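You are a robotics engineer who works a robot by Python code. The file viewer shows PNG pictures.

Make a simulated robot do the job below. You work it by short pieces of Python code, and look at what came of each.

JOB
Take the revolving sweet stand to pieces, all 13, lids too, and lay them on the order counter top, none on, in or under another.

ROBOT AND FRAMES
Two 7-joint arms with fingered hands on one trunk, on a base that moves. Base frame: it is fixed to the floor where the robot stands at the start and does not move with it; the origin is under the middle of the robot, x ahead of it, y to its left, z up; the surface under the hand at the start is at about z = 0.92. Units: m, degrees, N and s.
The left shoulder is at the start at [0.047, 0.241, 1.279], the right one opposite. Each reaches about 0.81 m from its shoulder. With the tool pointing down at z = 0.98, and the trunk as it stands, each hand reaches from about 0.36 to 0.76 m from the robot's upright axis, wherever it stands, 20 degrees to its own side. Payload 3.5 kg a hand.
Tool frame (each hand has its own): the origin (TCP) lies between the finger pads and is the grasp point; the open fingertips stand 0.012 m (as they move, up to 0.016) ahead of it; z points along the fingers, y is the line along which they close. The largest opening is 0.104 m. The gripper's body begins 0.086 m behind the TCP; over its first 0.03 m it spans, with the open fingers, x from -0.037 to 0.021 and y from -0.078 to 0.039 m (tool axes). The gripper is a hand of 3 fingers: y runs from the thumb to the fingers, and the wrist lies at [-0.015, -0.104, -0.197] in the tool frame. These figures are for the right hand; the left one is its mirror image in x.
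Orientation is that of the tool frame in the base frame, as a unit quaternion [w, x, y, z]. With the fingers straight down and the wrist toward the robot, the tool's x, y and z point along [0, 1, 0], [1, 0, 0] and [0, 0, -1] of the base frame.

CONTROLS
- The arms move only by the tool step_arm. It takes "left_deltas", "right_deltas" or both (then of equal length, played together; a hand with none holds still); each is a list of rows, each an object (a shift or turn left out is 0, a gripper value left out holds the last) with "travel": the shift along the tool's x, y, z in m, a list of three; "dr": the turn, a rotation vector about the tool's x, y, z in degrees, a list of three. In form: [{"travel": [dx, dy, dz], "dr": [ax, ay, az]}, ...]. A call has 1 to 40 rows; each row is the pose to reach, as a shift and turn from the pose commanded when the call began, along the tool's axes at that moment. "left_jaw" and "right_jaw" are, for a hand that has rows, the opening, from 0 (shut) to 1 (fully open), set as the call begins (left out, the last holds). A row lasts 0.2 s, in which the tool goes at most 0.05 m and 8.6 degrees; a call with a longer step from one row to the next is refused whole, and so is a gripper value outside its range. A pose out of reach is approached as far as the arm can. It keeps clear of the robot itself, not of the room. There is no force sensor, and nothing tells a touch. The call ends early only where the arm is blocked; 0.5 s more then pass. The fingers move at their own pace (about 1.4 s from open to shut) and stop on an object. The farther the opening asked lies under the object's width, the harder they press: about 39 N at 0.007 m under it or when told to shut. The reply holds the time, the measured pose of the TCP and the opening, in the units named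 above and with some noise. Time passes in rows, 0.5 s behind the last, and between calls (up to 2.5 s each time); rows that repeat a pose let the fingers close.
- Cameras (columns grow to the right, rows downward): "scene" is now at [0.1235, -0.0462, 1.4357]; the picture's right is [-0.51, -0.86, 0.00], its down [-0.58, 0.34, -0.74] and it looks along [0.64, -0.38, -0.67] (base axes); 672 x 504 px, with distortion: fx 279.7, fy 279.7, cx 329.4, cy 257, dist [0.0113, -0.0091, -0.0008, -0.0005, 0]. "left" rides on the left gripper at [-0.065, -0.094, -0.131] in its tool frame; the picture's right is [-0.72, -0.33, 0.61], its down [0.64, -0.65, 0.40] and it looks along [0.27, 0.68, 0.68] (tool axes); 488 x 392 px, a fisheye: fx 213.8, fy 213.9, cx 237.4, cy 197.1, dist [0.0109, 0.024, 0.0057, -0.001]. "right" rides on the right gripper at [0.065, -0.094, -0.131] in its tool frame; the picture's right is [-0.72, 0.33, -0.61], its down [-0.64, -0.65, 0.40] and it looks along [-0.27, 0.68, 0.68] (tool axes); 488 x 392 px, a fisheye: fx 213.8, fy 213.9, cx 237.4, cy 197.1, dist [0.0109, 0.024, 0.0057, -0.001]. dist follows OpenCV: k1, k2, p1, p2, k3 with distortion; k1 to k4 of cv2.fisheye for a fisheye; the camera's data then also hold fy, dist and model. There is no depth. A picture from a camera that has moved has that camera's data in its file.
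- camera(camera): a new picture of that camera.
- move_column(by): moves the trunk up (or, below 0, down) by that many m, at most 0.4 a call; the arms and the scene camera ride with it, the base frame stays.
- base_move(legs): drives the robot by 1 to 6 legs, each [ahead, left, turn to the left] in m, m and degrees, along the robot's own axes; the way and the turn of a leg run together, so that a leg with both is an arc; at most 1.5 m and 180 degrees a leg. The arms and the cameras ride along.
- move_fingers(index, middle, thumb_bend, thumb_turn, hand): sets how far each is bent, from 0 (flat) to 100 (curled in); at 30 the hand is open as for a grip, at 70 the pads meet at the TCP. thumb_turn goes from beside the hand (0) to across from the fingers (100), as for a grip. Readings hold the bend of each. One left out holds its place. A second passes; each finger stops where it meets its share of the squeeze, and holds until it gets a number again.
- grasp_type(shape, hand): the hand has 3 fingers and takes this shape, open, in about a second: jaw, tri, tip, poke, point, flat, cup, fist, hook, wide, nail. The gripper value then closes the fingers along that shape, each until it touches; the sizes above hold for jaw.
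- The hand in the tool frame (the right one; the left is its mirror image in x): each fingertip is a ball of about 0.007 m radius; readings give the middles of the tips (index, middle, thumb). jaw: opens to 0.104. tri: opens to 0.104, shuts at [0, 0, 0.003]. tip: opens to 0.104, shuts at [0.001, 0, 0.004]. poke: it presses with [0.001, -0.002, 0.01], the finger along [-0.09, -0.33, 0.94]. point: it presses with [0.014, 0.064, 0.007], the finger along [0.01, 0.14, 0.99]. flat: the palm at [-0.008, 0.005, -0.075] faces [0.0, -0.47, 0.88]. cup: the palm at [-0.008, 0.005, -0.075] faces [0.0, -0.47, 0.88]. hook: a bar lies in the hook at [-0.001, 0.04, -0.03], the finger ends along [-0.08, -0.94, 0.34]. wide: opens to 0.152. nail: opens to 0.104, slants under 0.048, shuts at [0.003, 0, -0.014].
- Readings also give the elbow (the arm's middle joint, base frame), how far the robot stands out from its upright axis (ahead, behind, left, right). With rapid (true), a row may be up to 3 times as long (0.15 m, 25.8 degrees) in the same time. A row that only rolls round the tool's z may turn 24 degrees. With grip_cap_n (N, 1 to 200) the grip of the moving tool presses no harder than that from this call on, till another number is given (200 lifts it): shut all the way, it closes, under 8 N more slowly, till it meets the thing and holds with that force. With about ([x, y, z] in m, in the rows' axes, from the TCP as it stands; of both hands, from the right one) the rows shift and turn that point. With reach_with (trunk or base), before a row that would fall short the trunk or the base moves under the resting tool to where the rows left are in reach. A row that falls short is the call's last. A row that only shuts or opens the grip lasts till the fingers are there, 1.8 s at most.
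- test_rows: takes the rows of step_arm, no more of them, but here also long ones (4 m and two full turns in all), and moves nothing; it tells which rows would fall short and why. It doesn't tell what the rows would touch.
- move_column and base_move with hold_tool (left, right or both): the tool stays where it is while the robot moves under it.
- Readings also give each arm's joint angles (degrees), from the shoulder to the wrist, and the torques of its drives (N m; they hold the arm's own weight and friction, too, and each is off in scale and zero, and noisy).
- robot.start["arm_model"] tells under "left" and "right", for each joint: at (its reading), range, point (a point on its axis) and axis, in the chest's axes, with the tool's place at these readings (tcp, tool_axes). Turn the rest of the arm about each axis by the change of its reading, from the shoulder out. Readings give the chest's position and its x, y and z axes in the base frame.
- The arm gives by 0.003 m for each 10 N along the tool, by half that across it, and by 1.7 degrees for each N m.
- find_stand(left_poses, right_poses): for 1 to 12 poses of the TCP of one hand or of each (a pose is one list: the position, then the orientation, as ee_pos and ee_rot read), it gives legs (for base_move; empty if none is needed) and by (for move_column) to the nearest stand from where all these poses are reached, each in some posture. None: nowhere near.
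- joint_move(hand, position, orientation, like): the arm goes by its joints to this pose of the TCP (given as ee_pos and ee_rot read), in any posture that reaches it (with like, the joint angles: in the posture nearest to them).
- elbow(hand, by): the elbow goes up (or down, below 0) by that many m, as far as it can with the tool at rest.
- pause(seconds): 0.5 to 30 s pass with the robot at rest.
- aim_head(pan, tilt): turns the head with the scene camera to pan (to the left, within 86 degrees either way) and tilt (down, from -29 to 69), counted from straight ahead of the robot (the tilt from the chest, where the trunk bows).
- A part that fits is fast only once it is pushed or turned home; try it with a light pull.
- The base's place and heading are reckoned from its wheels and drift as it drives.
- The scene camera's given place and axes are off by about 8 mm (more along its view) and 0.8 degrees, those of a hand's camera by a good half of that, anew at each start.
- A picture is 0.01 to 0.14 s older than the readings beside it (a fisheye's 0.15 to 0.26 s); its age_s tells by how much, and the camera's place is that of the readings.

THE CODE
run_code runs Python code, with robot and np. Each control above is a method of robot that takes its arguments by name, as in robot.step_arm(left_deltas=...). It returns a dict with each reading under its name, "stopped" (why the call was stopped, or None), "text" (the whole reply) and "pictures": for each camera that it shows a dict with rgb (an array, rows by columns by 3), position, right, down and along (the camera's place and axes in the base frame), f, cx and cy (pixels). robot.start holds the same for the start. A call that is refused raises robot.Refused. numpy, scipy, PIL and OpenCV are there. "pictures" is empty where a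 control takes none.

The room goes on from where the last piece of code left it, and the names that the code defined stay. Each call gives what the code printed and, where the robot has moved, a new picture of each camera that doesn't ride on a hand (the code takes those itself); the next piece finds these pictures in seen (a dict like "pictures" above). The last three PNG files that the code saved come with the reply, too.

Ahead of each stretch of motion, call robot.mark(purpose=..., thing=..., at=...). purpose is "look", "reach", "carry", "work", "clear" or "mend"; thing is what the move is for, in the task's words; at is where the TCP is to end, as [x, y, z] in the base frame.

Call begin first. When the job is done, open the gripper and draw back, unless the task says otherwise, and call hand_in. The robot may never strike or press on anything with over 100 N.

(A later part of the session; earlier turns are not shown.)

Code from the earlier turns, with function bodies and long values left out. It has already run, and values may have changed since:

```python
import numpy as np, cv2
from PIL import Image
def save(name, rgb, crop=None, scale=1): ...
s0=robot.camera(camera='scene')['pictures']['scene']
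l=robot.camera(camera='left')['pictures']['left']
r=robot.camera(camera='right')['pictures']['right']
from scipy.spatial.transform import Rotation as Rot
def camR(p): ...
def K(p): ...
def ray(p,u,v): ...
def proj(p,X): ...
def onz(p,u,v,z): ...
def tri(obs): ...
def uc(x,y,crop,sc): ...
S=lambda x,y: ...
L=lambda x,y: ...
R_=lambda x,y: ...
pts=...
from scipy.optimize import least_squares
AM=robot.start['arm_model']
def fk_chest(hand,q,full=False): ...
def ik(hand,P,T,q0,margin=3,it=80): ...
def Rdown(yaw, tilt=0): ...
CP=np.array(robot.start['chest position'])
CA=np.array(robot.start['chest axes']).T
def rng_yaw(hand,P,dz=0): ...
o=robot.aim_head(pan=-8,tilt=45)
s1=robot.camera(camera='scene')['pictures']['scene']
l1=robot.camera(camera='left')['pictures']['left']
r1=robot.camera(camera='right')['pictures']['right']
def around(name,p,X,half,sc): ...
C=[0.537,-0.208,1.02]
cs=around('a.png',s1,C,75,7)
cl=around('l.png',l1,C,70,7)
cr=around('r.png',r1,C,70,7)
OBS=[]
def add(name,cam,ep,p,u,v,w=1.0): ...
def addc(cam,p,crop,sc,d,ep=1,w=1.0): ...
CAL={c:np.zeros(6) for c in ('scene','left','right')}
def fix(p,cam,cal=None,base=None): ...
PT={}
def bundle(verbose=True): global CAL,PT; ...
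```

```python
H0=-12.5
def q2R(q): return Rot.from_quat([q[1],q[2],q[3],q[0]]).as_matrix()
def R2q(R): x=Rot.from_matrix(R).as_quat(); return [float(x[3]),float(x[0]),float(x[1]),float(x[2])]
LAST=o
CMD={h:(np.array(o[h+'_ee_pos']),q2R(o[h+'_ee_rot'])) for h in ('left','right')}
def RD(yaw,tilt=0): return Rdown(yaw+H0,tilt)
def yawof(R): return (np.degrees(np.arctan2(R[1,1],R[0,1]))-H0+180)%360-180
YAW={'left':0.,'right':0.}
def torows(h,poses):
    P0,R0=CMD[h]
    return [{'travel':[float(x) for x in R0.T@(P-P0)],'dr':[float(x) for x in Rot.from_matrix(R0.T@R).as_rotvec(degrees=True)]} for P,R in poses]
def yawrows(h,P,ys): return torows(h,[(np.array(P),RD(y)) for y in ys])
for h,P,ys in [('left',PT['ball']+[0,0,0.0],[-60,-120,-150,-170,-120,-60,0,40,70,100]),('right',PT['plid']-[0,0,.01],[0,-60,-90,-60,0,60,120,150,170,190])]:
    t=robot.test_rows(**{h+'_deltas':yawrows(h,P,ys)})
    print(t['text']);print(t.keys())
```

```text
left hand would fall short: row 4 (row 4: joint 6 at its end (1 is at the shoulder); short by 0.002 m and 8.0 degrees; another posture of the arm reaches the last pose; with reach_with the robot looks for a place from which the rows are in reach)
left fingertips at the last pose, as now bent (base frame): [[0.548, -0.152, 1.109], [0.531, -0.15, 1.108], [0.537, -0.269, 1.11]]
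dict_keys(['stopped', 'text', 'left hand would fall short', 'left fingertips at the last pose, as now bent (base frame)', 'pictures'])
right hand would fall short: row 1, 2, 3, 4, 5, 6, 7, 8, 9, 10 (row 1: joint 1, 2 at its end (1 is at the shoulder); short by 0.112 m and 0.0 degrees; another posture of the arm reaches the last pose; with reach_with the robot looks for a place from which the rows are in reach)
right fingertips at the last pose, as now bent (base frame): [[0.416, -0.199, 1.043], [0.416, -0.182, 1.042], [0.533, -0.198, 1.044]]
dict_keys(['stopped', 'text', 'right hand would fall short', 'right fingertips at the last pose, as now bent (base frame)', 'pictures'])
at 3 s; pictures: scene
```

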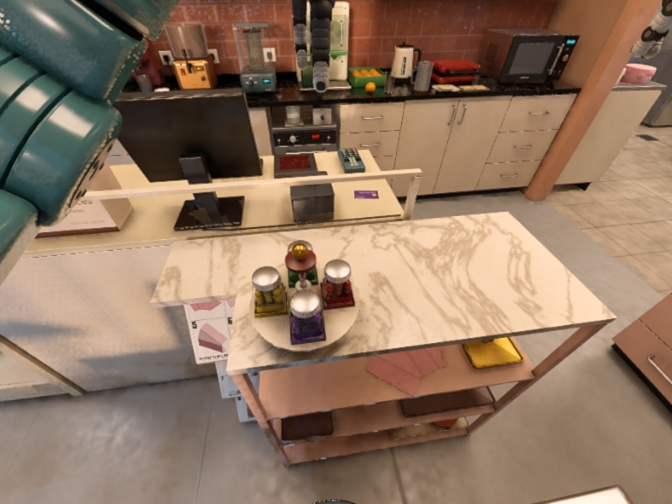

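```python
from scipy.spatial.transform import Slerp
def plan(h,wps,v=0.04,w=8.2,blend=0.03,ease=True):
    """wps: list of (P, yaw or R). Returns poses for rows along a corner-rounded path."""
    P0,R0=CMD[h];Ps=[P0];Rs=[R0];y=YAW[h];dense=[(P0,R0)]
    for wp in wps:
        P=np.array(wp[0],float);Pa,Ra=dense[-1]
        if np.isscalar(wp[1]):
            y1=wp[1];tl=wp[2] if len(wp)>2 else 0
            E=Rot.from_matrix(RD(y).T@Ra).as_rotvec(); E1=Rot.from_matrix(RD(y1).T@RD(y1,tl)).as_rotvec()
            n=int(max(np.linalg.norm(P-Pa)/v,np.hypot(y1-y,np.degrees(np.linalg.norm(E1-E)))/w)*20)+1
            for i in range(1,n+1):
                s=i/n;dense.append((Pa+(P-Pa)*s,RD(y+(y1-y)*s)@Rot.from_rotvec(E*(1-s)+E1*s).as_matrix()))
            y=y1
        else:
            rv=Rot.from_matrix(Ra.T@wp[1]).as_rotvec();n=int(max(np.linalg.norm(P-Pa)/v,np.degrees(np.linalg.norm(rv))/w)*20)+1
            for i in range(1,n+1):
                s=i/n;dense.append((Pa+(P-Pa)*s,Ra@Rot.from_rotvec(rv*s).as_matrix()))
            y=y+((yawof(wp[1])-y+180)%360-180)
    A=np.array([d[0] for d in dense]);N=len(A);k=int(blend/v*20)
    if k>0 and len(wps)>1:
        B=A.copy()
        for i in range(N):
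            m=min(k,i,N-1-i);B[i]=A[i-m:i+m+1].mean(0)
        A=B
    T=(N-1)/20
    n=int(np.ceil(T))+(1 if ease and T>1 else 0);n=max(n,1)
    if ease and n>=3:
        wts=np.ones(n);wts[0]=.55;wts[-1]=.45
    else: wts=np.ones(n)
    s=np.cumsum(wts)/wts.sum()
    idx=np.round(s*(N-1)).astype(int)
    return [(A[i],dense[i][1]) for i in idx],y
def state(o,hs=('left','right')):
    for h in hs:
        P=np.array(o[h+'_ee_pos']);R=q2R(o[h+'_ee_rot'])
        print(h,'pos',P,'yaw %.1f'%yawof(R),'err mm',((P-CMD[h][0])*1000).round(1),'rot err',Rot.from_matrix(R@CMD[h][1].T).as_rotvec(degrees=True).round(1),'w',o[h+'_width'],'bend',o[h+'_bend'],'\n   q',o[h+'_joint angles'],'tau',o[h+'_joint torques'],'\n   tips',o[h+'_fingertips'])
def sync(h,o=None):
    o=o or LAST;CMD[h]=(np.array(o[h+'_ee_pos']),q2R(o[h+'_ee_rot']));YAW[h]+=(yawof(CMD[h][1])-YAW[h]+180)%360-180
def run(d,jaw=None,quiet=False,**kw):
    """d: {hand:(poses,yaw)}"""
    global LAST
    n=max(len(v[0]) for v in d.values());a={}
    for h,(ps,y) in d.items():
        ps=ps+[ps[-1]]*(n-len(ps));a[h+'_deltas']=torows(h,ps)
        if jaw and jaw.get(h) is not None: a[h+'_jaw']=float(jaw[h])
    o=robot.step_arm(**a,**kw);LAST=o
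    for h,(ps,y) in d.items(): CMD[h]=ps[-1];YAW[h]=y
    if o['stopped']:
        print('STOPPED',o['stopped']);print(o['text'])
    elif not quiet: print('t',o['time'],'rows',n);state(o,d.keys())
    extra=[k for k in o if k not in robot.start and k!='pictures']
    if extra: print({k:o[k] for k in extra})
    return o
def go(h,wps,jaw=None,v=0.04,w=8.2,blend=0.03,quiet=False,ease=True,**kw):
    return run({h:plan(h,wps,v,w,blend,ease)},{h:jaw},quiet,**kw)
def cam(c,n=3):
    ps=[robot.camera(camera=c)['pictures'][c] for i in range(n)];p=dict(ps[-1])
    p['rgb']=np.mean([q['rgb'].astype(float) for q in ps],0).round().astype(np.uint8)
    for k in ('position','right','down','along'): p[k]=np.mean([q[k] for q in ps],0)
    return p
B=PT['ball'].copy()
robot.mark(purpose='reach',thing='ball knob of the sweet stand',at=[float(x) for x in B])
o=go('left',[([B[0]+.005,B[1]-.01,1.21],-70)],jaw=0.55)
l2=cam('left')
o=go('left',[([B[0],B[1],1.155],-140)])
l3=cam('left')
c2=around('a.png',fix(l2,'left'),B-[0,0,.07],110,4);c3=around('l.png',fix(l3,'left'),B-[0,0,.07],130,4)
```

```text
t 5.2 rows 10
left pos [ 0.5455 -0.221   1.2103] yaw -70.0 err mm [ 1.8 -0.3  0.3] rot err [ 0.  -0.3 -0. ] w 0.0569 bend [48.0, 48.0, 48.0, 100.0] 
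   q [87.0, 13.9, -53.3, 85.5, 80.6, -86.7, -3.7] tau [17.1, 0.0, 4.53, 1.05, 0.09, 0.96, 0.07] 
   tips [[-0.0061, 0.0348, 0.0042], [0.011, 0.0363, 0.0043], [-0.0005, -0.0347, 0.0027]]
{"left joints allow a turn about the tool's z of": [60.0, -150.0]}
t 7.7 rows 10
left pos [ 0.5392 -0.2113  1.1545] yaw -140.3 err mm [ 0.5 -0.6 -0.5] rot err [-0.1  0.3 -0.3] w 0.0569 bend [48.0, 48.0, 48.0, 100.0] 
   q [93.9, -2.0, -65.8, 41.1, 109.9, -108.1, -88.3] tau [19.35, -0.03, 2.78, 2.05, 0.32, -0.07, -0.02] 
   tips [[-0.0061, 0.0348, 0.0042], [0.011, 0.0363, 0.0043], [-0.0005, -0.0347, 0.0027]]
{"left joints allow a turn about the tool's z of": [10.0, -240.0]}
a.png crop (207, 166) scale 4
l.png crop (166, 137) scale 4
at 8 s; pictures: scene, a.png, l.png
```

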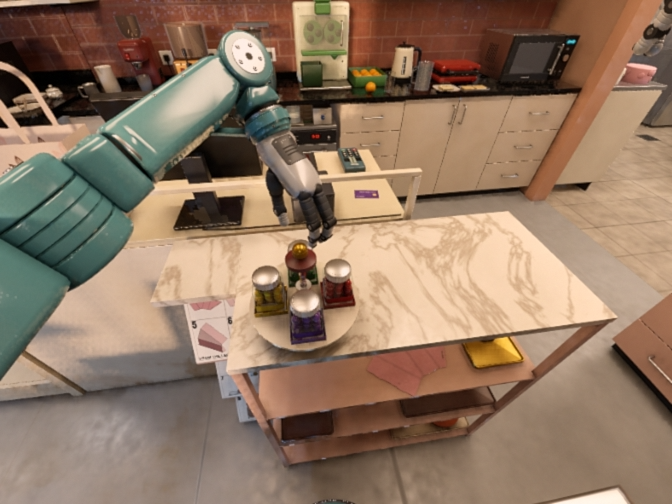

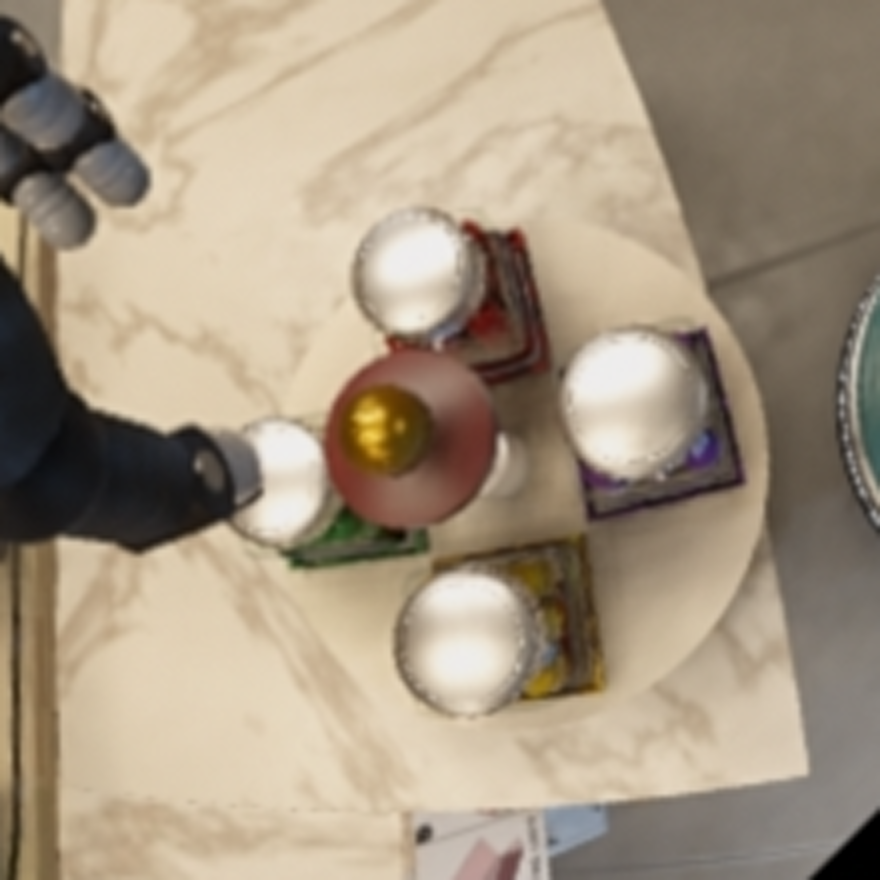

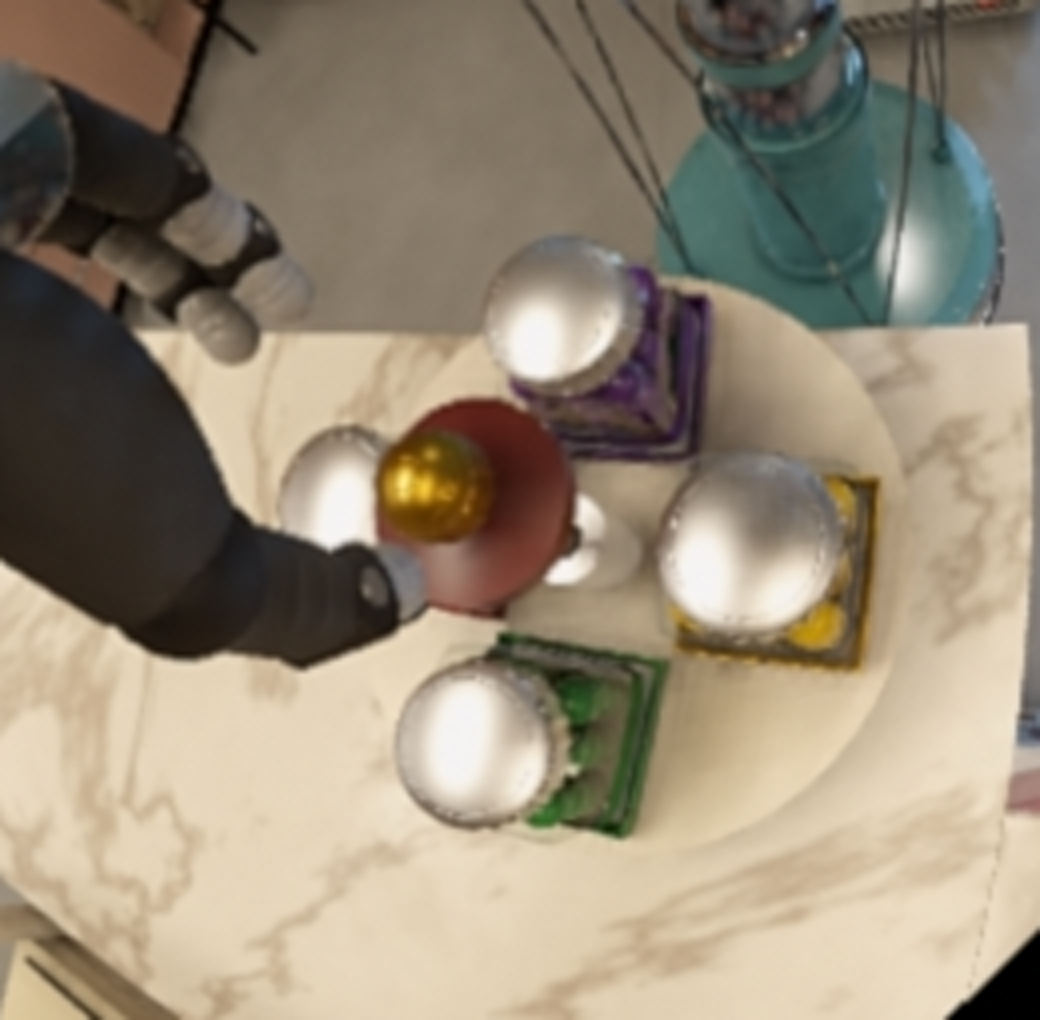

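```python
addc('left',l2,c2,4,{'ball':(384,429),'canopy':(410,437),'ylid':(462,642),'plid':(627,401),'rlid':(412,270),'p_fl':(746,484),'p_fr':(708,328),'r_fr':(526,229),'r_fl':(552,370),'y_fl':(607,688),'y_fr':(587,533),'corner':(809,773),'p_bl':(589,521),'g_fl':(430,551),'g_bl':(291,569)})
addc('left',l3,c3,4,{'ball':(433,486),'canopy':(474,505),'ylid':(750,546),'plid':(556,311),'glid':(474,744),'p_fl':(709,296),'y_fl':(882,477),'corner':(1026,323),'p_bl':(697,460),'g_fl':(670,659),'g_bl':(632,839),'g_fr':(500,632)})
bundle()
def circ(C,r,n=60): 
    a=np.linspace(0,2*np.pi,n);return np.array(C)+np.c_[r*np.cos(a),r*np.sin(a),0*a]
def overlay(name,p,c,curves,X,half,sc):
    q=fix(p,c);u,v=proj(q,X)[0];x0=int(max(0,u-half));y0=int(max(0,v-half))
    im=cv2.resize(p['rgb'][y0:y0+2*half,x0:x0+2*half],None,fx=sc,fy=sc,interpolation=cv2.INTER_CUBIC).copy()
    cols=[(0,255,0),(0,255,255),(255,0,255),(0,0,255),(255,0,0)]
    for i,cu in enumerate(curves):
        uv=(proj(q,cu)-[x0,y0]+.5)*sc-.5
        for a in uv:
            if np.all(np.abs(a)<1e4): cv2.circle(im,(int(round(a[0])),int(round(a[1]))),1,cols[i%5],-1)
    Image.fromarray(im).save(name);print(name,'crop',(x0,y0),'scale',sc);return (x0,y0)
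def angsize(p,c,a,b,X):
    q=fix(p,c);return np.arccos(ray(q,*a)@ray(q,*b))*np.linalg.norm(X-q['position'])
print('ball d',angsize(l3,'left',uc(433,430,c3,4),uc(433,542,c3,4),PT['ball']))
print('canopy d',angsize(l3,'left',uc(474,398,c3,4),uc(474,613,c3,4),PT['canopy']))
print('lid d',angsize(l3,'left',uc(474,660,c3,4),uc(474,828,c3,4),PT['glid']))
B=PT['ball'].copy()
cur=[circ(PT['canopy'],0.0275)]+[circ(PT[k],0.025) for k in ('ylid','plid','rlid','glid')]+[circ([B[0],B[1],0.965],0.118,120),circ(PT['hub'],.014)]
overlay('a.png',l3,'left',cur,B-[0,0,.07],100,5)
overlay('l.png',s1,'scene',cur,B-[0,0,.09],65,8)
```

```text
scene [-0.0077  0.0017 -0.0083  0.8306  0.1563  0.5957]
left [-0.0021 -0.0052  0.0011  0.0931 -0.04   -0.3505]
right [-0.0043 -0.0007  0.0033  0.0657 -0.1155 -0.1789]
base [ 0.0022  0.003  -0.3793] rms 0.5163746967595576
FR [ 0.2927 -0.8528  0.8988] [0.0036 0.0108 0.0107]
ball [ 0.5395 -0.2079  1.1108] [0.0007 0.0005 0.0035]
canopy [ 0.5401 -0.2079  1.0888] [0.0007 0.0006 0.0036]
corner [ 0.4747 -0.0313  0.9223] [0.0011 0.0012 0.0042]
g_bl [ 0.6452 -0.2024  0.9746] [0.0019 0.0021 0.0078]
g_br [ 0.6282 -0.2603  0.9821] [0.003  0.0016 0.0068]
g_fl [ 0.5813 -0.1868  0.9734] [0.0009 0.001  0.0054]
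g_fr [ 0.5667 -0.2473  0.9858] [0.0009 0.0013 0.0048]
glid [ 0.6042 -0.2235  1.0563] [0.0008 0.0008 0.0039]
hub [ 0.5394 -0.2077  1.0193] [0.0019 0.0011 0.0044]
p_bl [ 0.513  -0.1687  0.9838] [0.0008 0.0008 0.0049]
p_br [ 0.4979 -0.2306  0.981 ] [0.0015 0.0015 0.0059]
p_fl [ 0.4509 -0.155   0.9785] [0.0009 0.0009 0.004 ]
p_fr [ 0.4378 -0.2156  0.9754] [0.001  0.0009 0.0041]
plid [ 0.4757 -0.1929  1.0547] [0.0007 0.0007 0.0036]
r_br [ 0.5473 -0.3106  0.9843] [0.0019 0.0012 0.006 ]
r_fl [ 0.5019 -0.2349  0.9761] [0.0012 0.0009 0.0044]
r_fr [ 0.4868 -0.2964  0.9778] [0.0011 0.001  0.0042]
rlid [ 0.5243 -0.2726  1.0561] [0.0011 0.0009 0.0039]
y_fl [ 0.5315 -0.1055  0.9788] [0.0008 0.0008 0.0041]
y_fr [ 0.5168 -0.1652  0.9775] [0.0012 0.0009 0.0047]
ylid [ 0.556  -0.1436  1.0548] [0.0007 0.0006 0.0038]
ball d 0.026917571469019318
canopy d 0.05612453274399877
lid d 0.04879951135986496
a.png crop (201, 168) scale 5
l.png crop (238, 219) scale 8
at 8 s; pictures: a.png, l.png
```

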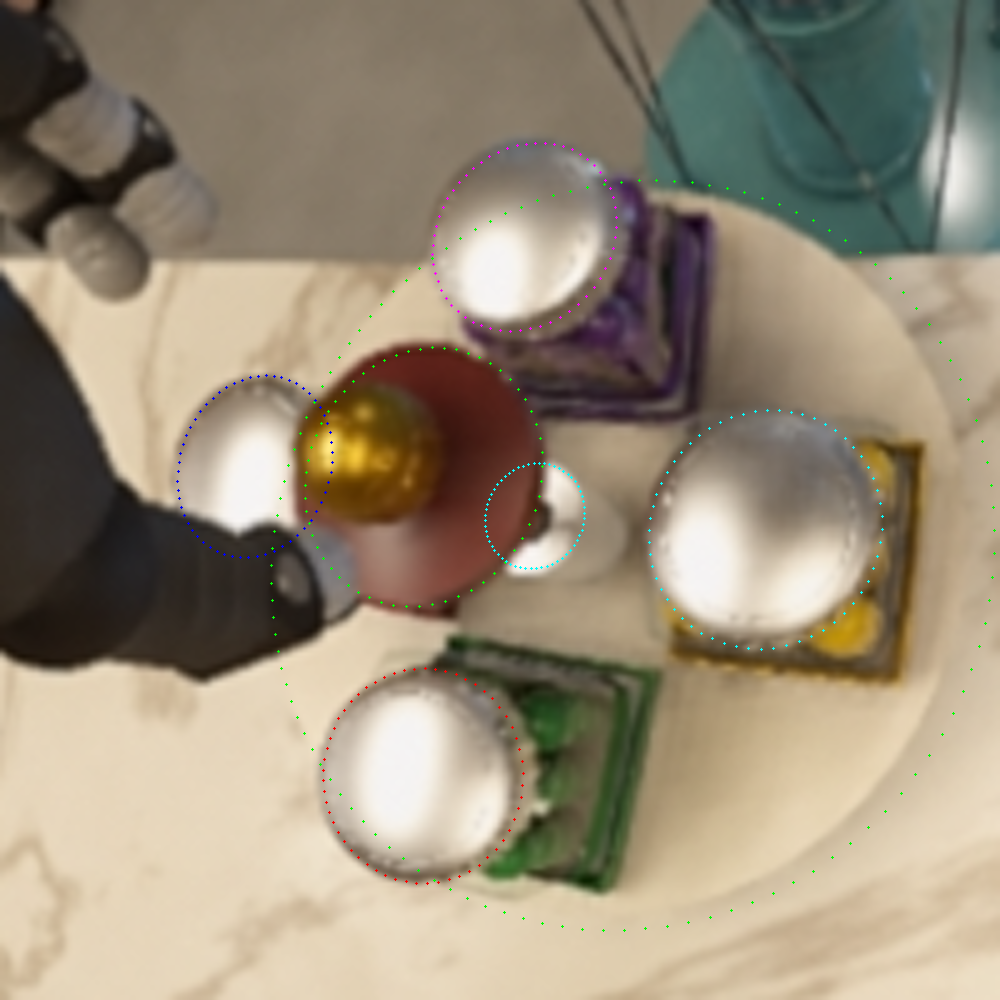

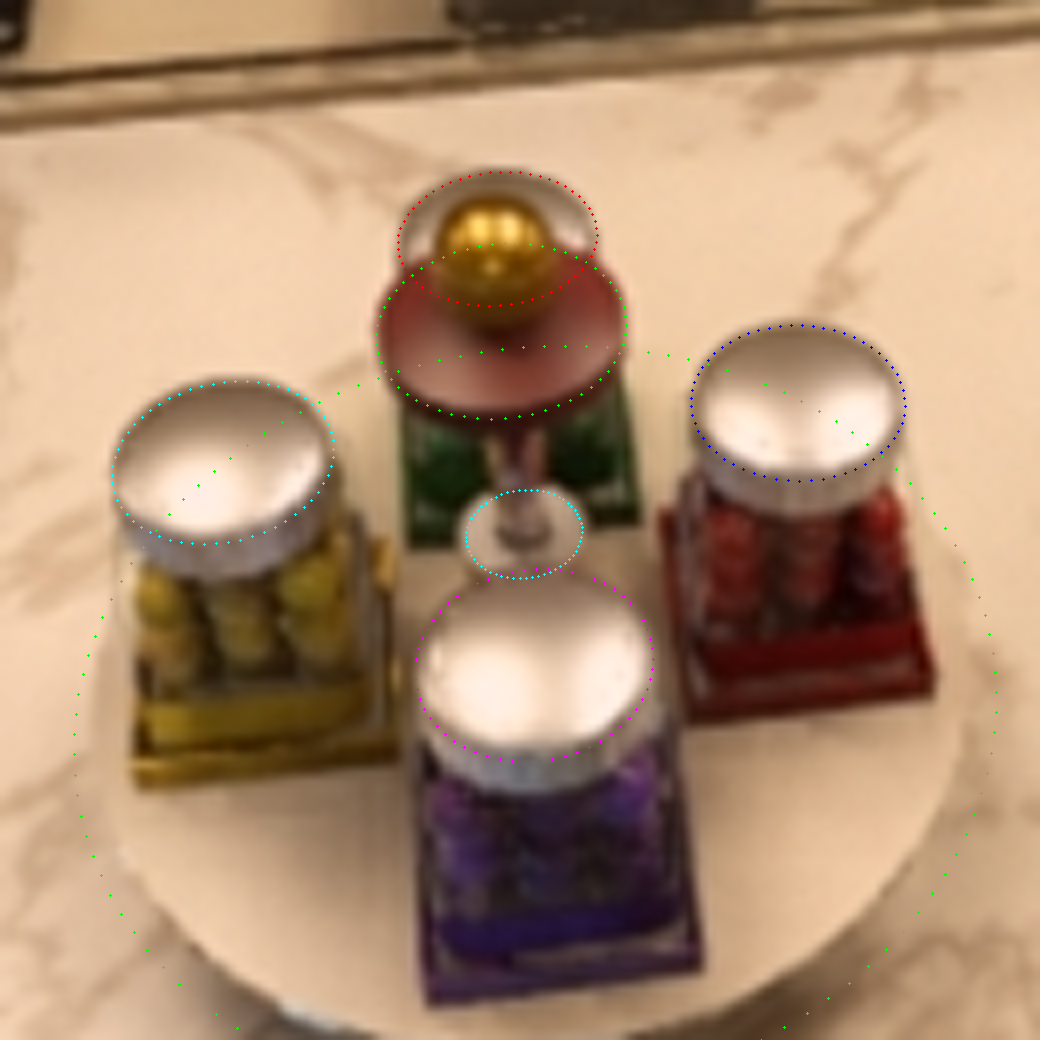

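```python
def tipsW(o,h):
    P=np.array(o[h+'_ee_pos']);R=q2R(o[h+'_ee_rot']);return np.array(o[h+'_fingertips'])@R.T+P
def sph(p,c,C,r,n=40):
    d=np.array(C)-fix(p,c)['position'];d/=np.linalg.norm(d);a=np.cross(d,[0.3,0.5,1]);a/=np.linalg.norm(a);b=np.cross(d,a);t=np.linspace(0,2*np.pi,n)
    return np.array(C)+r*(np.outer(np.cos(t),a)+np.outer(np.sin(t),b))
T=tipsW(LAST,'left');oL3=LAST
s3=cam('scene',5)
ca=overlay('a.png',l3,'left',[sph(l3,'left',t,.007) for t in T]+[sph(l3,'left',B,.0132)],T.mean(0),65,8)
cb=overlay('l.png',s3,'scene',[sph(s3,'scene',t,.007,16) for t in T]+[sph(s3,'scene',B,.0132)],T.mean(0),40,12)
```

```text
a.png crop (175, 173) scale 8
l.png crop (265, 193) scale 12
at 8 s; pictures: a.png, l.png
```

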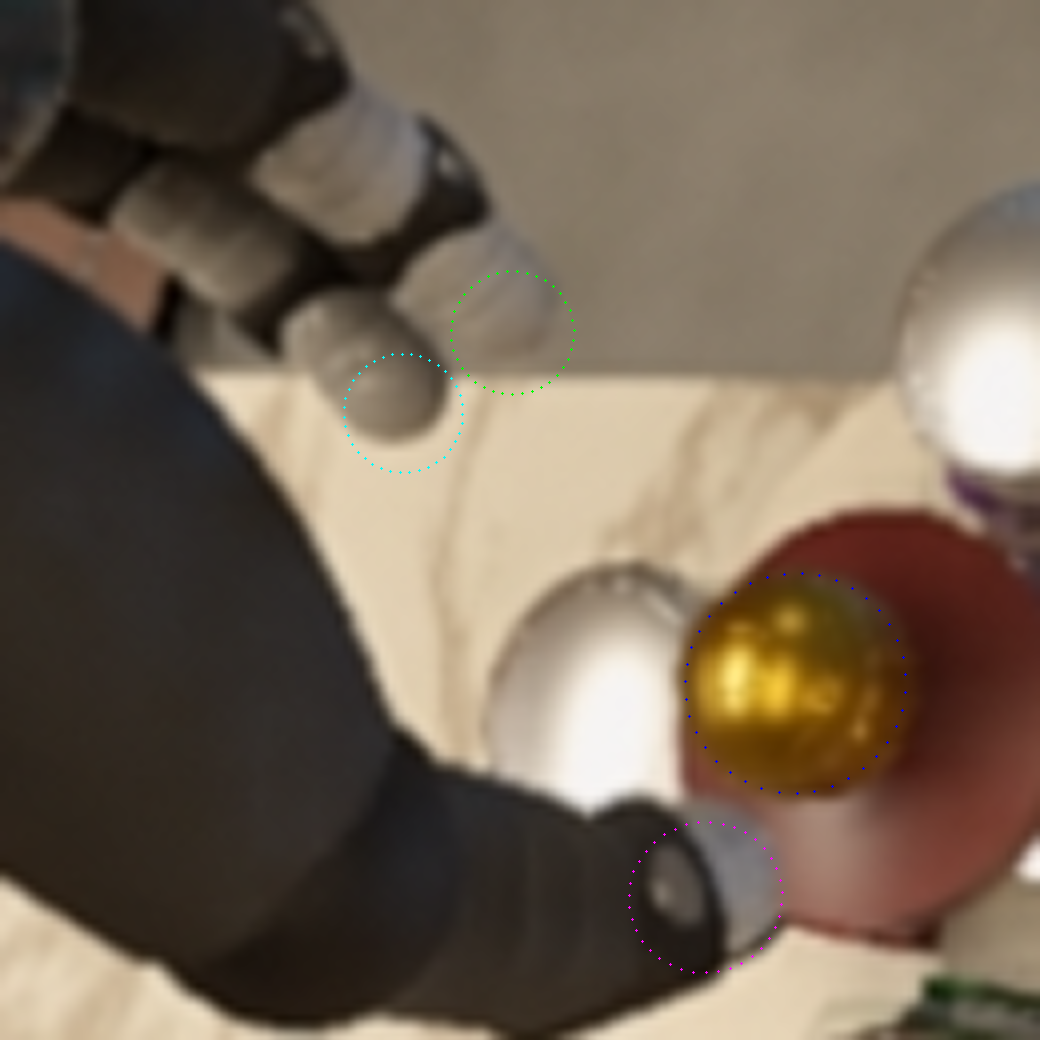

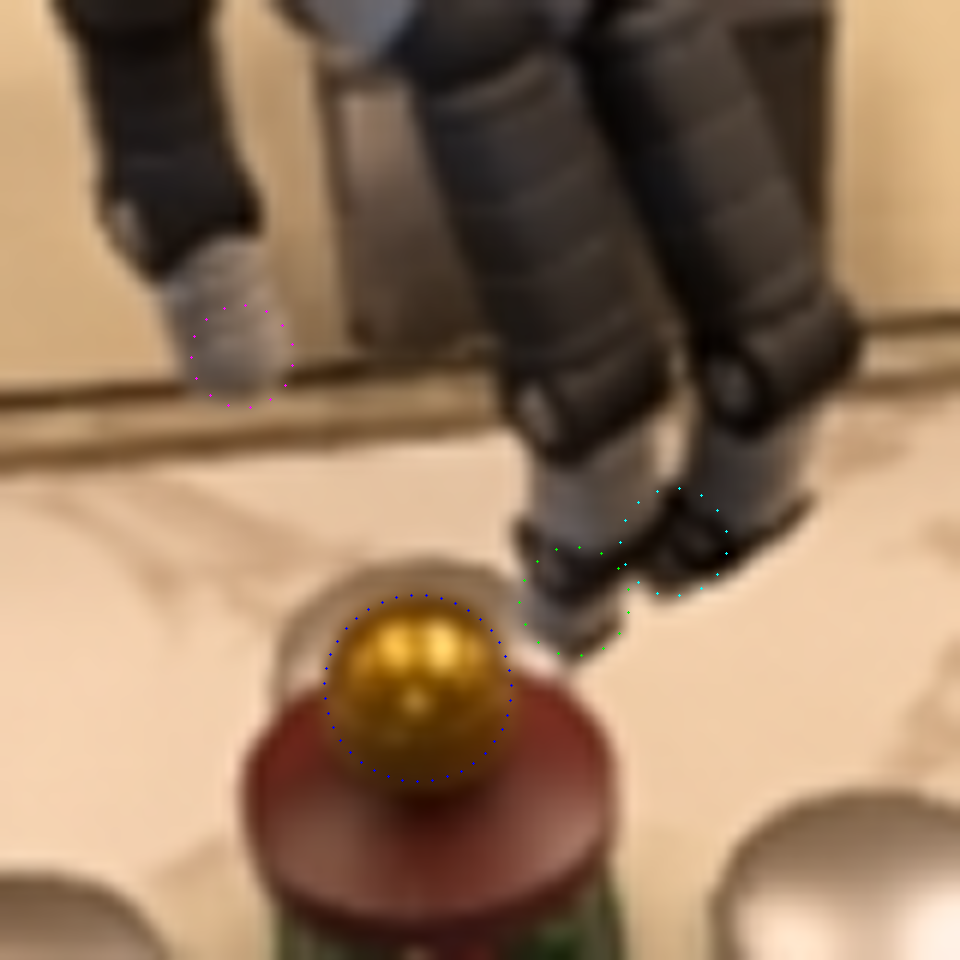

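```python
robot.mark(purpose='reach',thing='ball knob of the sweet stand',at=[float(B[0]),float(B[1]),1.113])
o=go('left',[([B[0],B[1],1.1135],-145)],jaw=0.42,v=0.025)
l4=cam('left');T=tipsW(o,'left')
ca=overlay('a.png',l4,'left',[sph(l4,'left',t,.007) for t in T]+[sph(l4,'left',B,.0133)],T.mean(0),65,8)
s4=cam('scene',5)
cb=overlay('l.png',s4,'scene',[sph(s4,'scene',t,.007,16) for t in T]+[sph(s4,'scene',B,.0133)],T.mean(0),40,12)
```

```text
t 8.7 rows 3
left pos [ 0.5387 -0.2075  1.111 ] yaw -144.9 err mm [-0.8  0.4 -2.5] rot err [0.  0.  0.1] w 0.0416 bend [56.0, 54.0, 54.0, 100.0] 
   q [91.2, -2.0, -72.6, 39.9, 111.7, -105.8, -96.5] tau [19.33, -0.87, 3.18, 2.19, 0.35, -0.15, 0.03] 
   tips [[-0.0061, 0.0257, 0.0049], [0.011, 0.0282, 0.0031], [0.0, -0.026, 0.0026]]
{"left joints allow a turn about the tool's z of": [10.0, -250.0]}
a.png crop (175, 173) scale 8
l.png crop (263, 215) scale 12
at 9 s; pictures: scene, a.png, l.png
```

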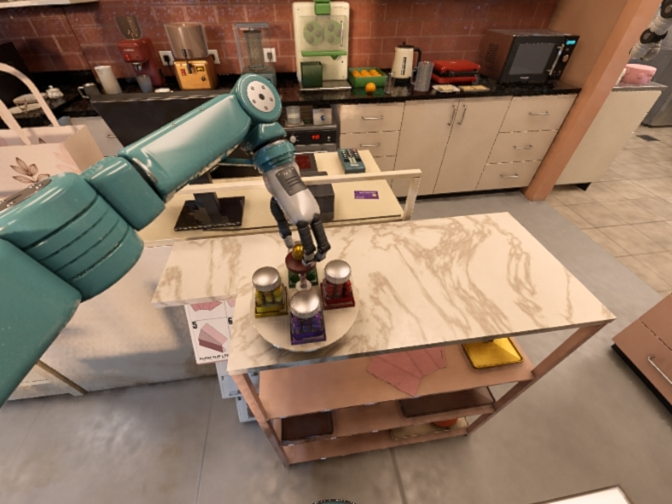

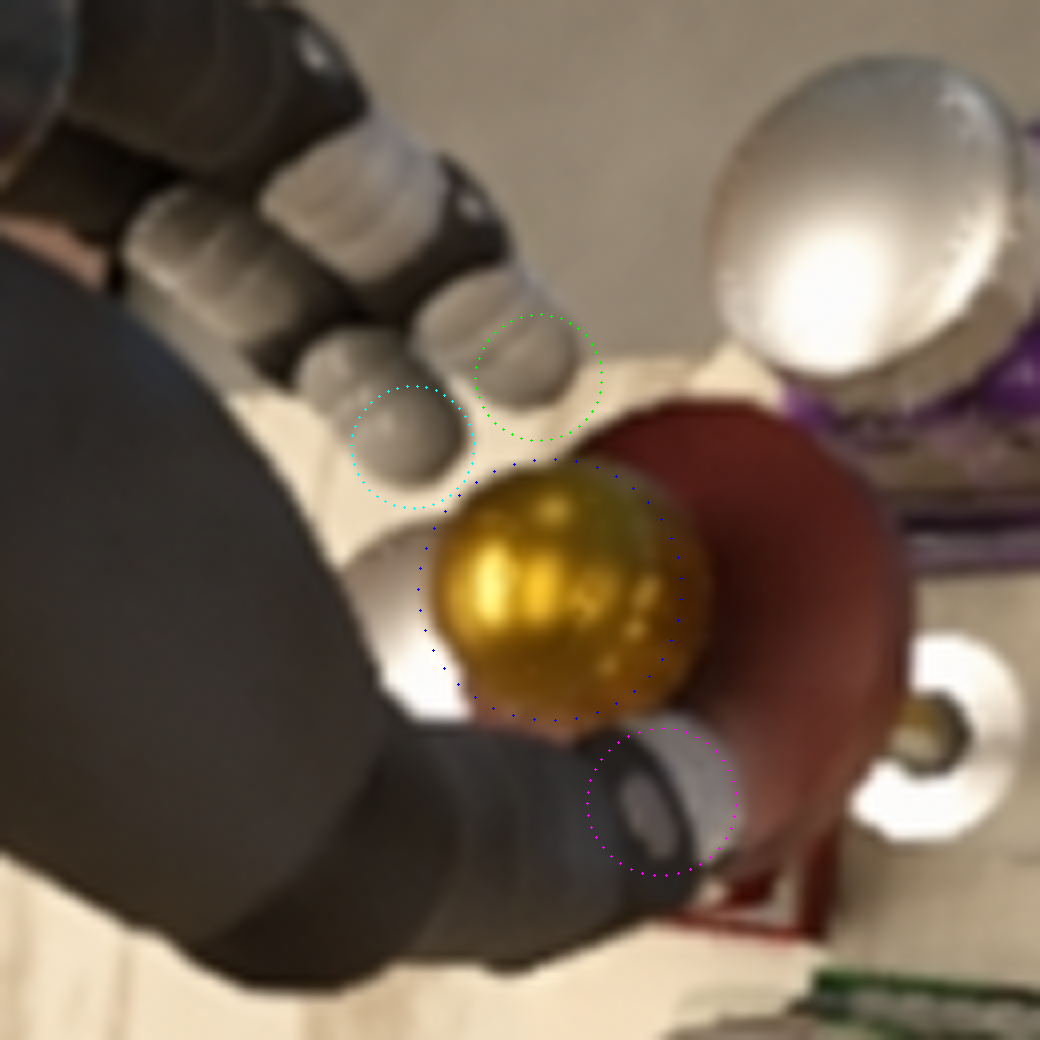

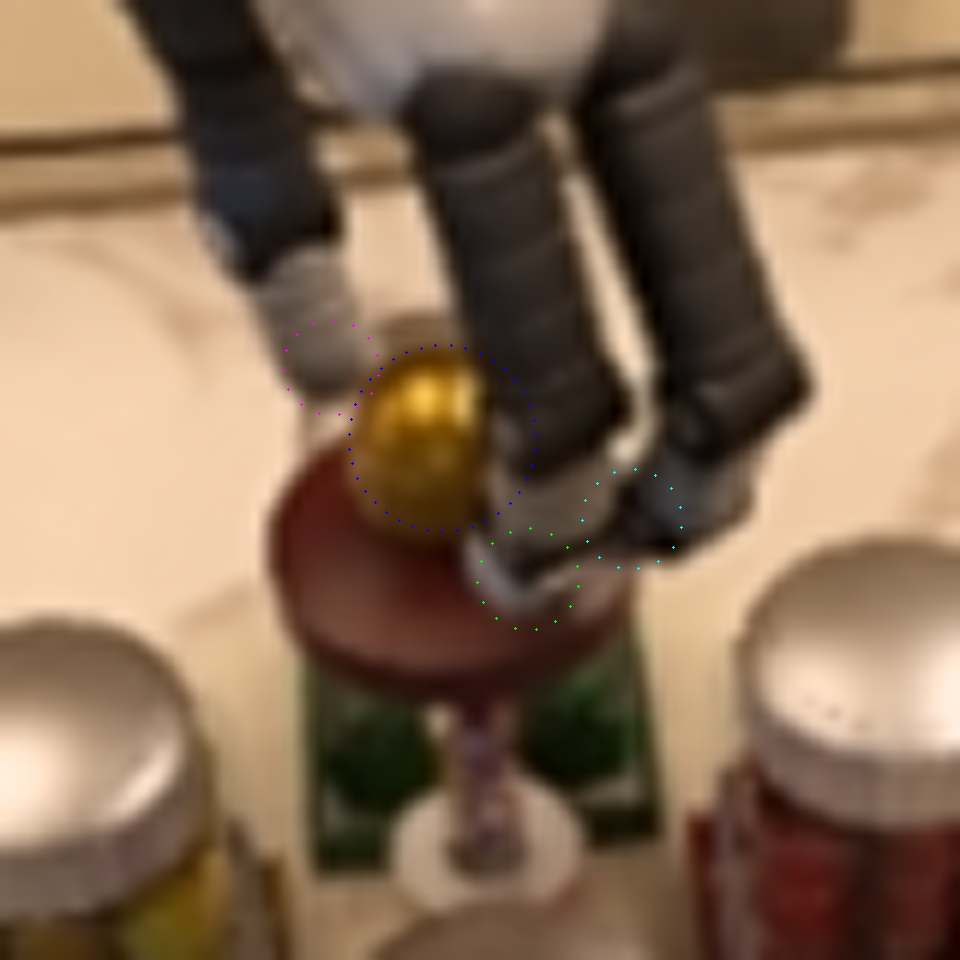

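```python
oc=robot.camera(camera='left');print(oc.keys());print(oc['text'])
l4b=cam('left');print(l4['position'],l4b['position'])
ca=overlay('a.png',l4b,'left',[sph(l4b,'left',B,.0133)],B,65,8)
```

```text
dict_keys(['stopped', 'text', 'taken', 'pictures'])
taken
[ 0.6009 -0.1116  1.2422] [ 0.6009 -0.1116  1.2422]
a.png crop (178, 181) scale 8
at 9 s; pictures: a.png
```

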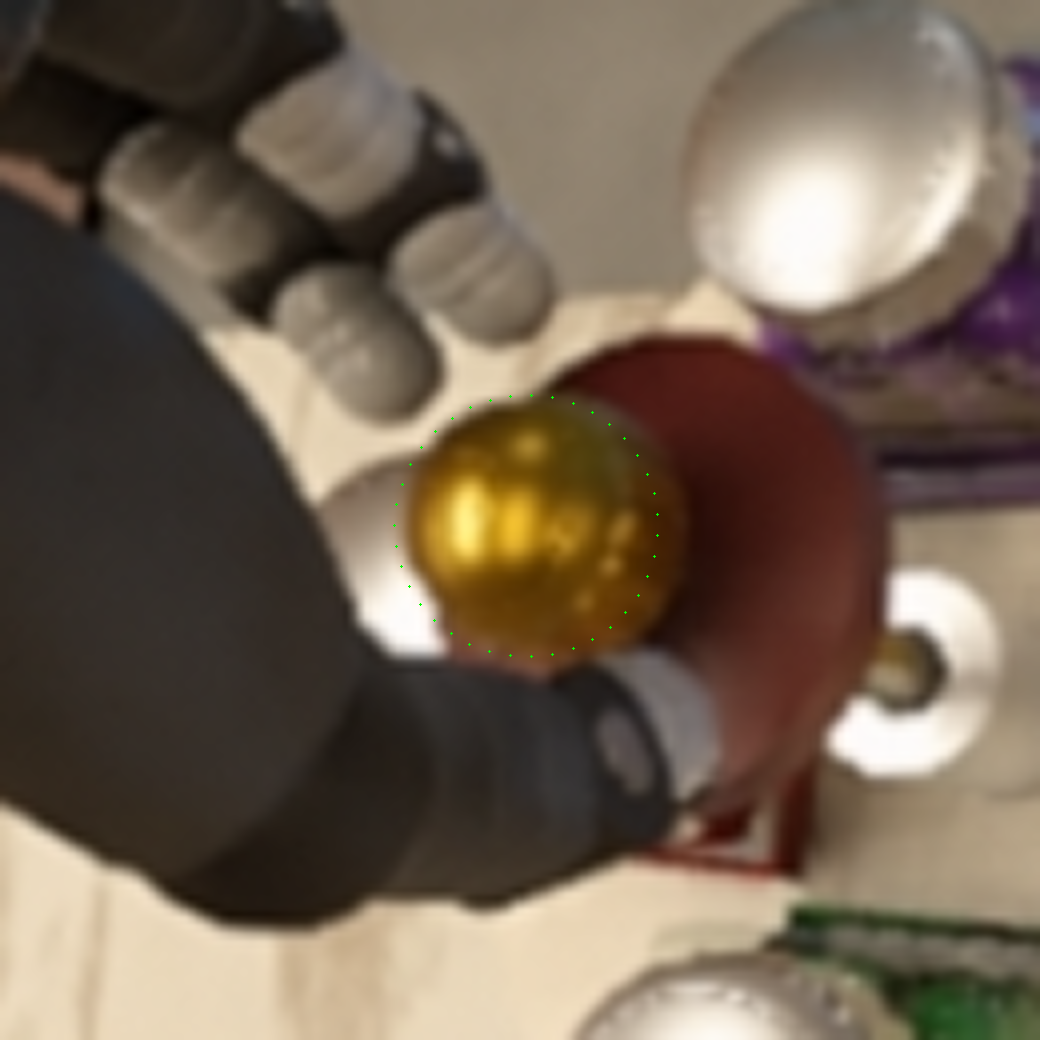

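```python
def grip(h,jaw=0.0,cap=None,**kw):
    if cap: kw['grip_cap_n']=cap
    return run({h:([CMD[h]],YAW[h])},{h:jaw},**kw)
def twist(h,y1,dz=0.0,step=20,**kw):
    P,R=CMD[h];y0=YAW[h];n=int(np.ceil(abs(y1-y0)/step))+1
    wts=np.ones(n);wts[0]=.5;wts[-1]=.5;s=np.cumsum(wts)/wts.sum()
    ps=[(P+[0,0,dz*t],R@Rot.from_euler('z',-(y1-y0)*t,degrees=True).as_matrix()) for t in s]
    return run({h:(ps,y1)},**kw)
o=grip('left',0,20)
l5=cam('left',1);s5=cam('scene',1)
robot.mark(purpose='work',thing='ball knob of the sweet stand',at=[float(B[0]),float(B[1]),1.114])
o=twist('left',-30,step=16)
l6=cam('left',1);s6=cam('scene',1)
def pair(name,ps,c,X,half,sc):
    ims=[]
    for p in ps:
        u,v=proj(fix(p,c),X)[0];H,W=p['rgb'].shape[:2];x0=int(min(W-2*half,max(0,u-half)));y0=int(min(H-2*half,max(0,v-half)))
        ims.append(cv2.resize(p['rgb'][y0:y0+2*half,x0:x0+2*half],None,fx=sc,fy=sc,interpolation=cv2.INTER_CUBIC));print(name,(x0,y0),sc,end='; ')
    print();Image.fromarray(np.hstack(ims)).save(name)
pair('a.png',[l5,l6],'left',B,70,5);pair('l.png',[s5,s6],'scene',B-[0,0,.06],60,6)
```

```text
t 10.4 rows 1
left pos [ 0.5392 -0.2073  1.1106] yaw -144.9 err mm [-0.3  0.6 -2.9] rot err [0.  0.  0.1] w 0.0223 bend [64.0, 64.0, 60.0, 100.0] 
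   q [91.3, -2.0, -72.6, 39.9, 111.7, -105.8, -96.5] tau [18.72, -1.0, 2.8, 1.39, 0.3, -0.23, -0.01] 
   tips [[-0.0058, 0.0164, 0.0034], [0.0108, 0.0144, 0.0039], [-0.0003, -0.0193, 0.0021]]
{"left joints allow a turn about the tool's z of": [10.0, -250.0]}
t 12.8 rows 9
left pos [ 0.54   -0.209   1.1131] yaw -30.0 err mm [ 0.5 -1.1 -0.4] rot err [-0.5 -0.1  0. ] w 0.0183 bend [63.0, 64.0, 62.0, 100.0] 
   q [96.0, 23.6, -85.8, 106.2, 62.4, -72.0, 56.9] tau [16.46, 0.93, 4.29, -0.1, -0.24, -0.86, -0.08] 
   tips [[-0.0047, 0.0175, 0.0041], [0.0118, 0.0133, 0.0047], [-0.0001, -0.0184, 0.0035]]
{"left joints allow a turn about the tool's z of": [130.0, -130.0]}
a.png (174, 176) 5; a.png (174, 177) 5; 
l.png (241, 214) 6; l.png (241, 213) 6;
at 13 s; pictures: scene, a.png, l.png
```

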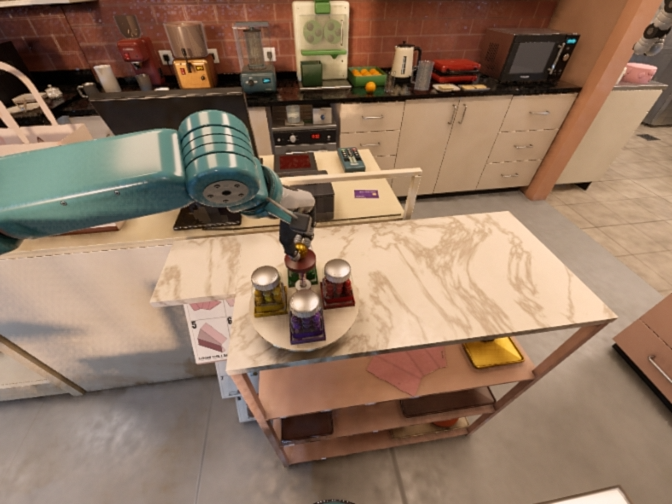

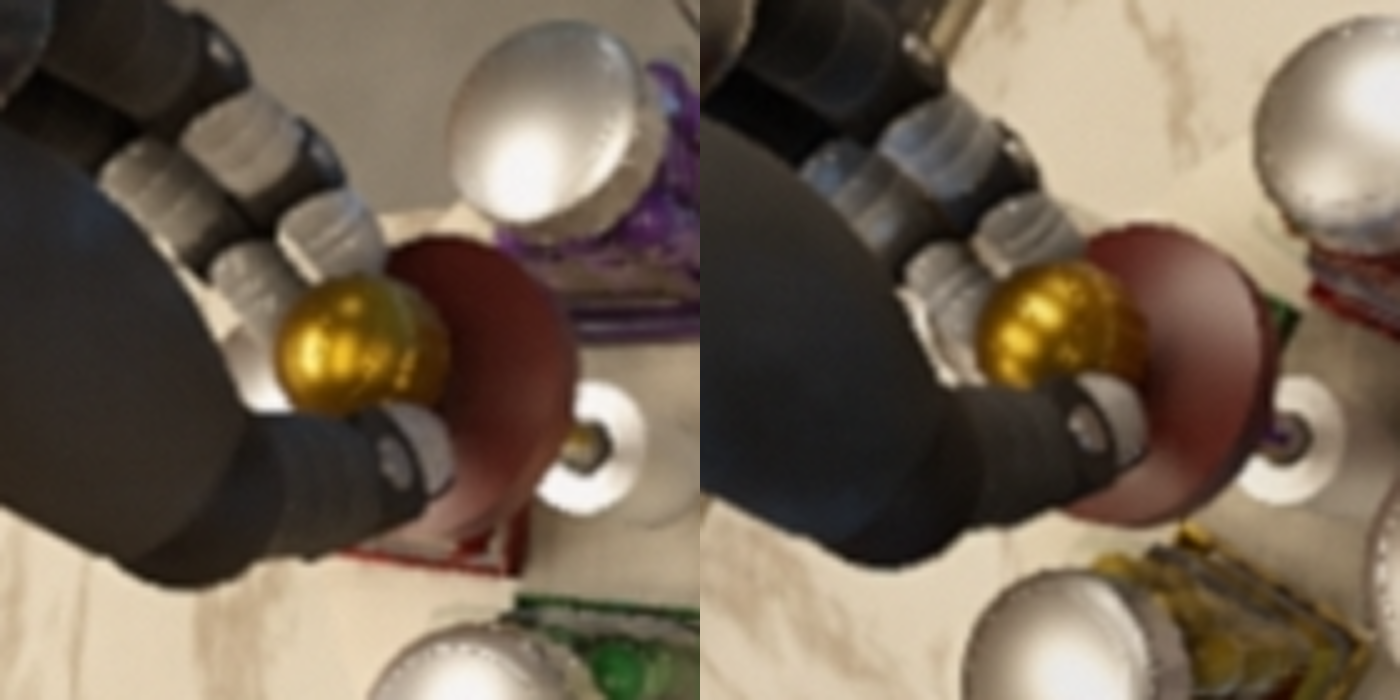

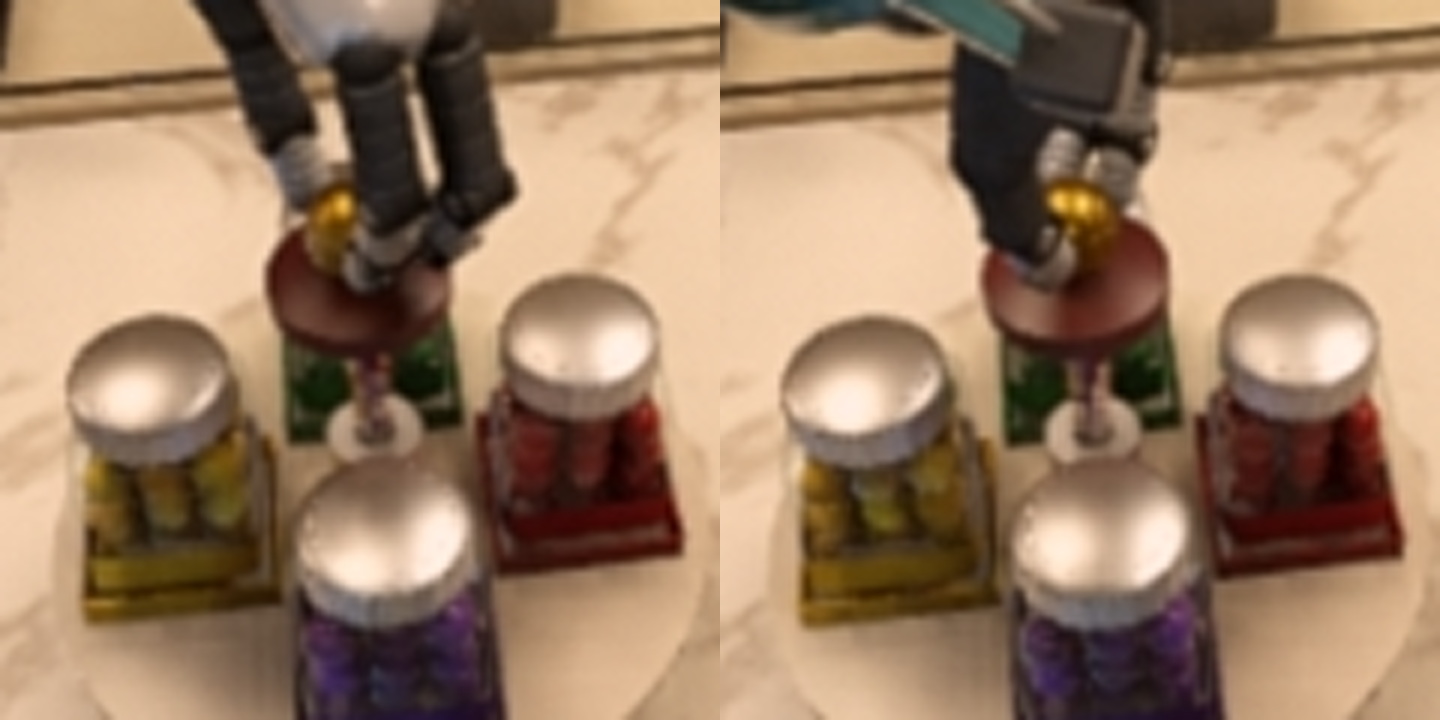

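```python
P=CMD['left'][0]
o=go('left',[(P+[0,0,.006],YAW['left'])],v=0.004)
l7=cam('left',1);s7=cam('scene',1)
pair('a.png',[l6,l7],'left',B,70,5);pair('l.png',[s6,s7],'scene',B-[0,0,.06],60,6)
```

```text
t 13.5 rows 3
left pos [ 0.5408 -0.2088  1.1135] yaw -29.9 err mm [ 1.3 -0.9 -6. ] rot err [0.  0.3 0.1] w 0.0174 bend [62.0, 64.0, 62.0, 100.0] 
   q [96.2, 23.4, -85.7, 106.1, 62.8, -72.5, 56.8] tau [20.56, 0.25, 7.23, -0.43, -0.61, 0.24, -0.02] 
   tips [[-0.0047, 0.0175, 0.0041], [0.0125, 0.0151, 0.0039], [-0.0001, -0.0184, 0.0035]]
{"left joints allow a turn about the tool's z of": [130.0, -130.0]}
a.png (174, 177) 5; a.png (175, 177) 5; 
l.png (241, 213) 6; l.png (241, 213) 6;
at 14 s; pictures: scene, a.png, l.png
```

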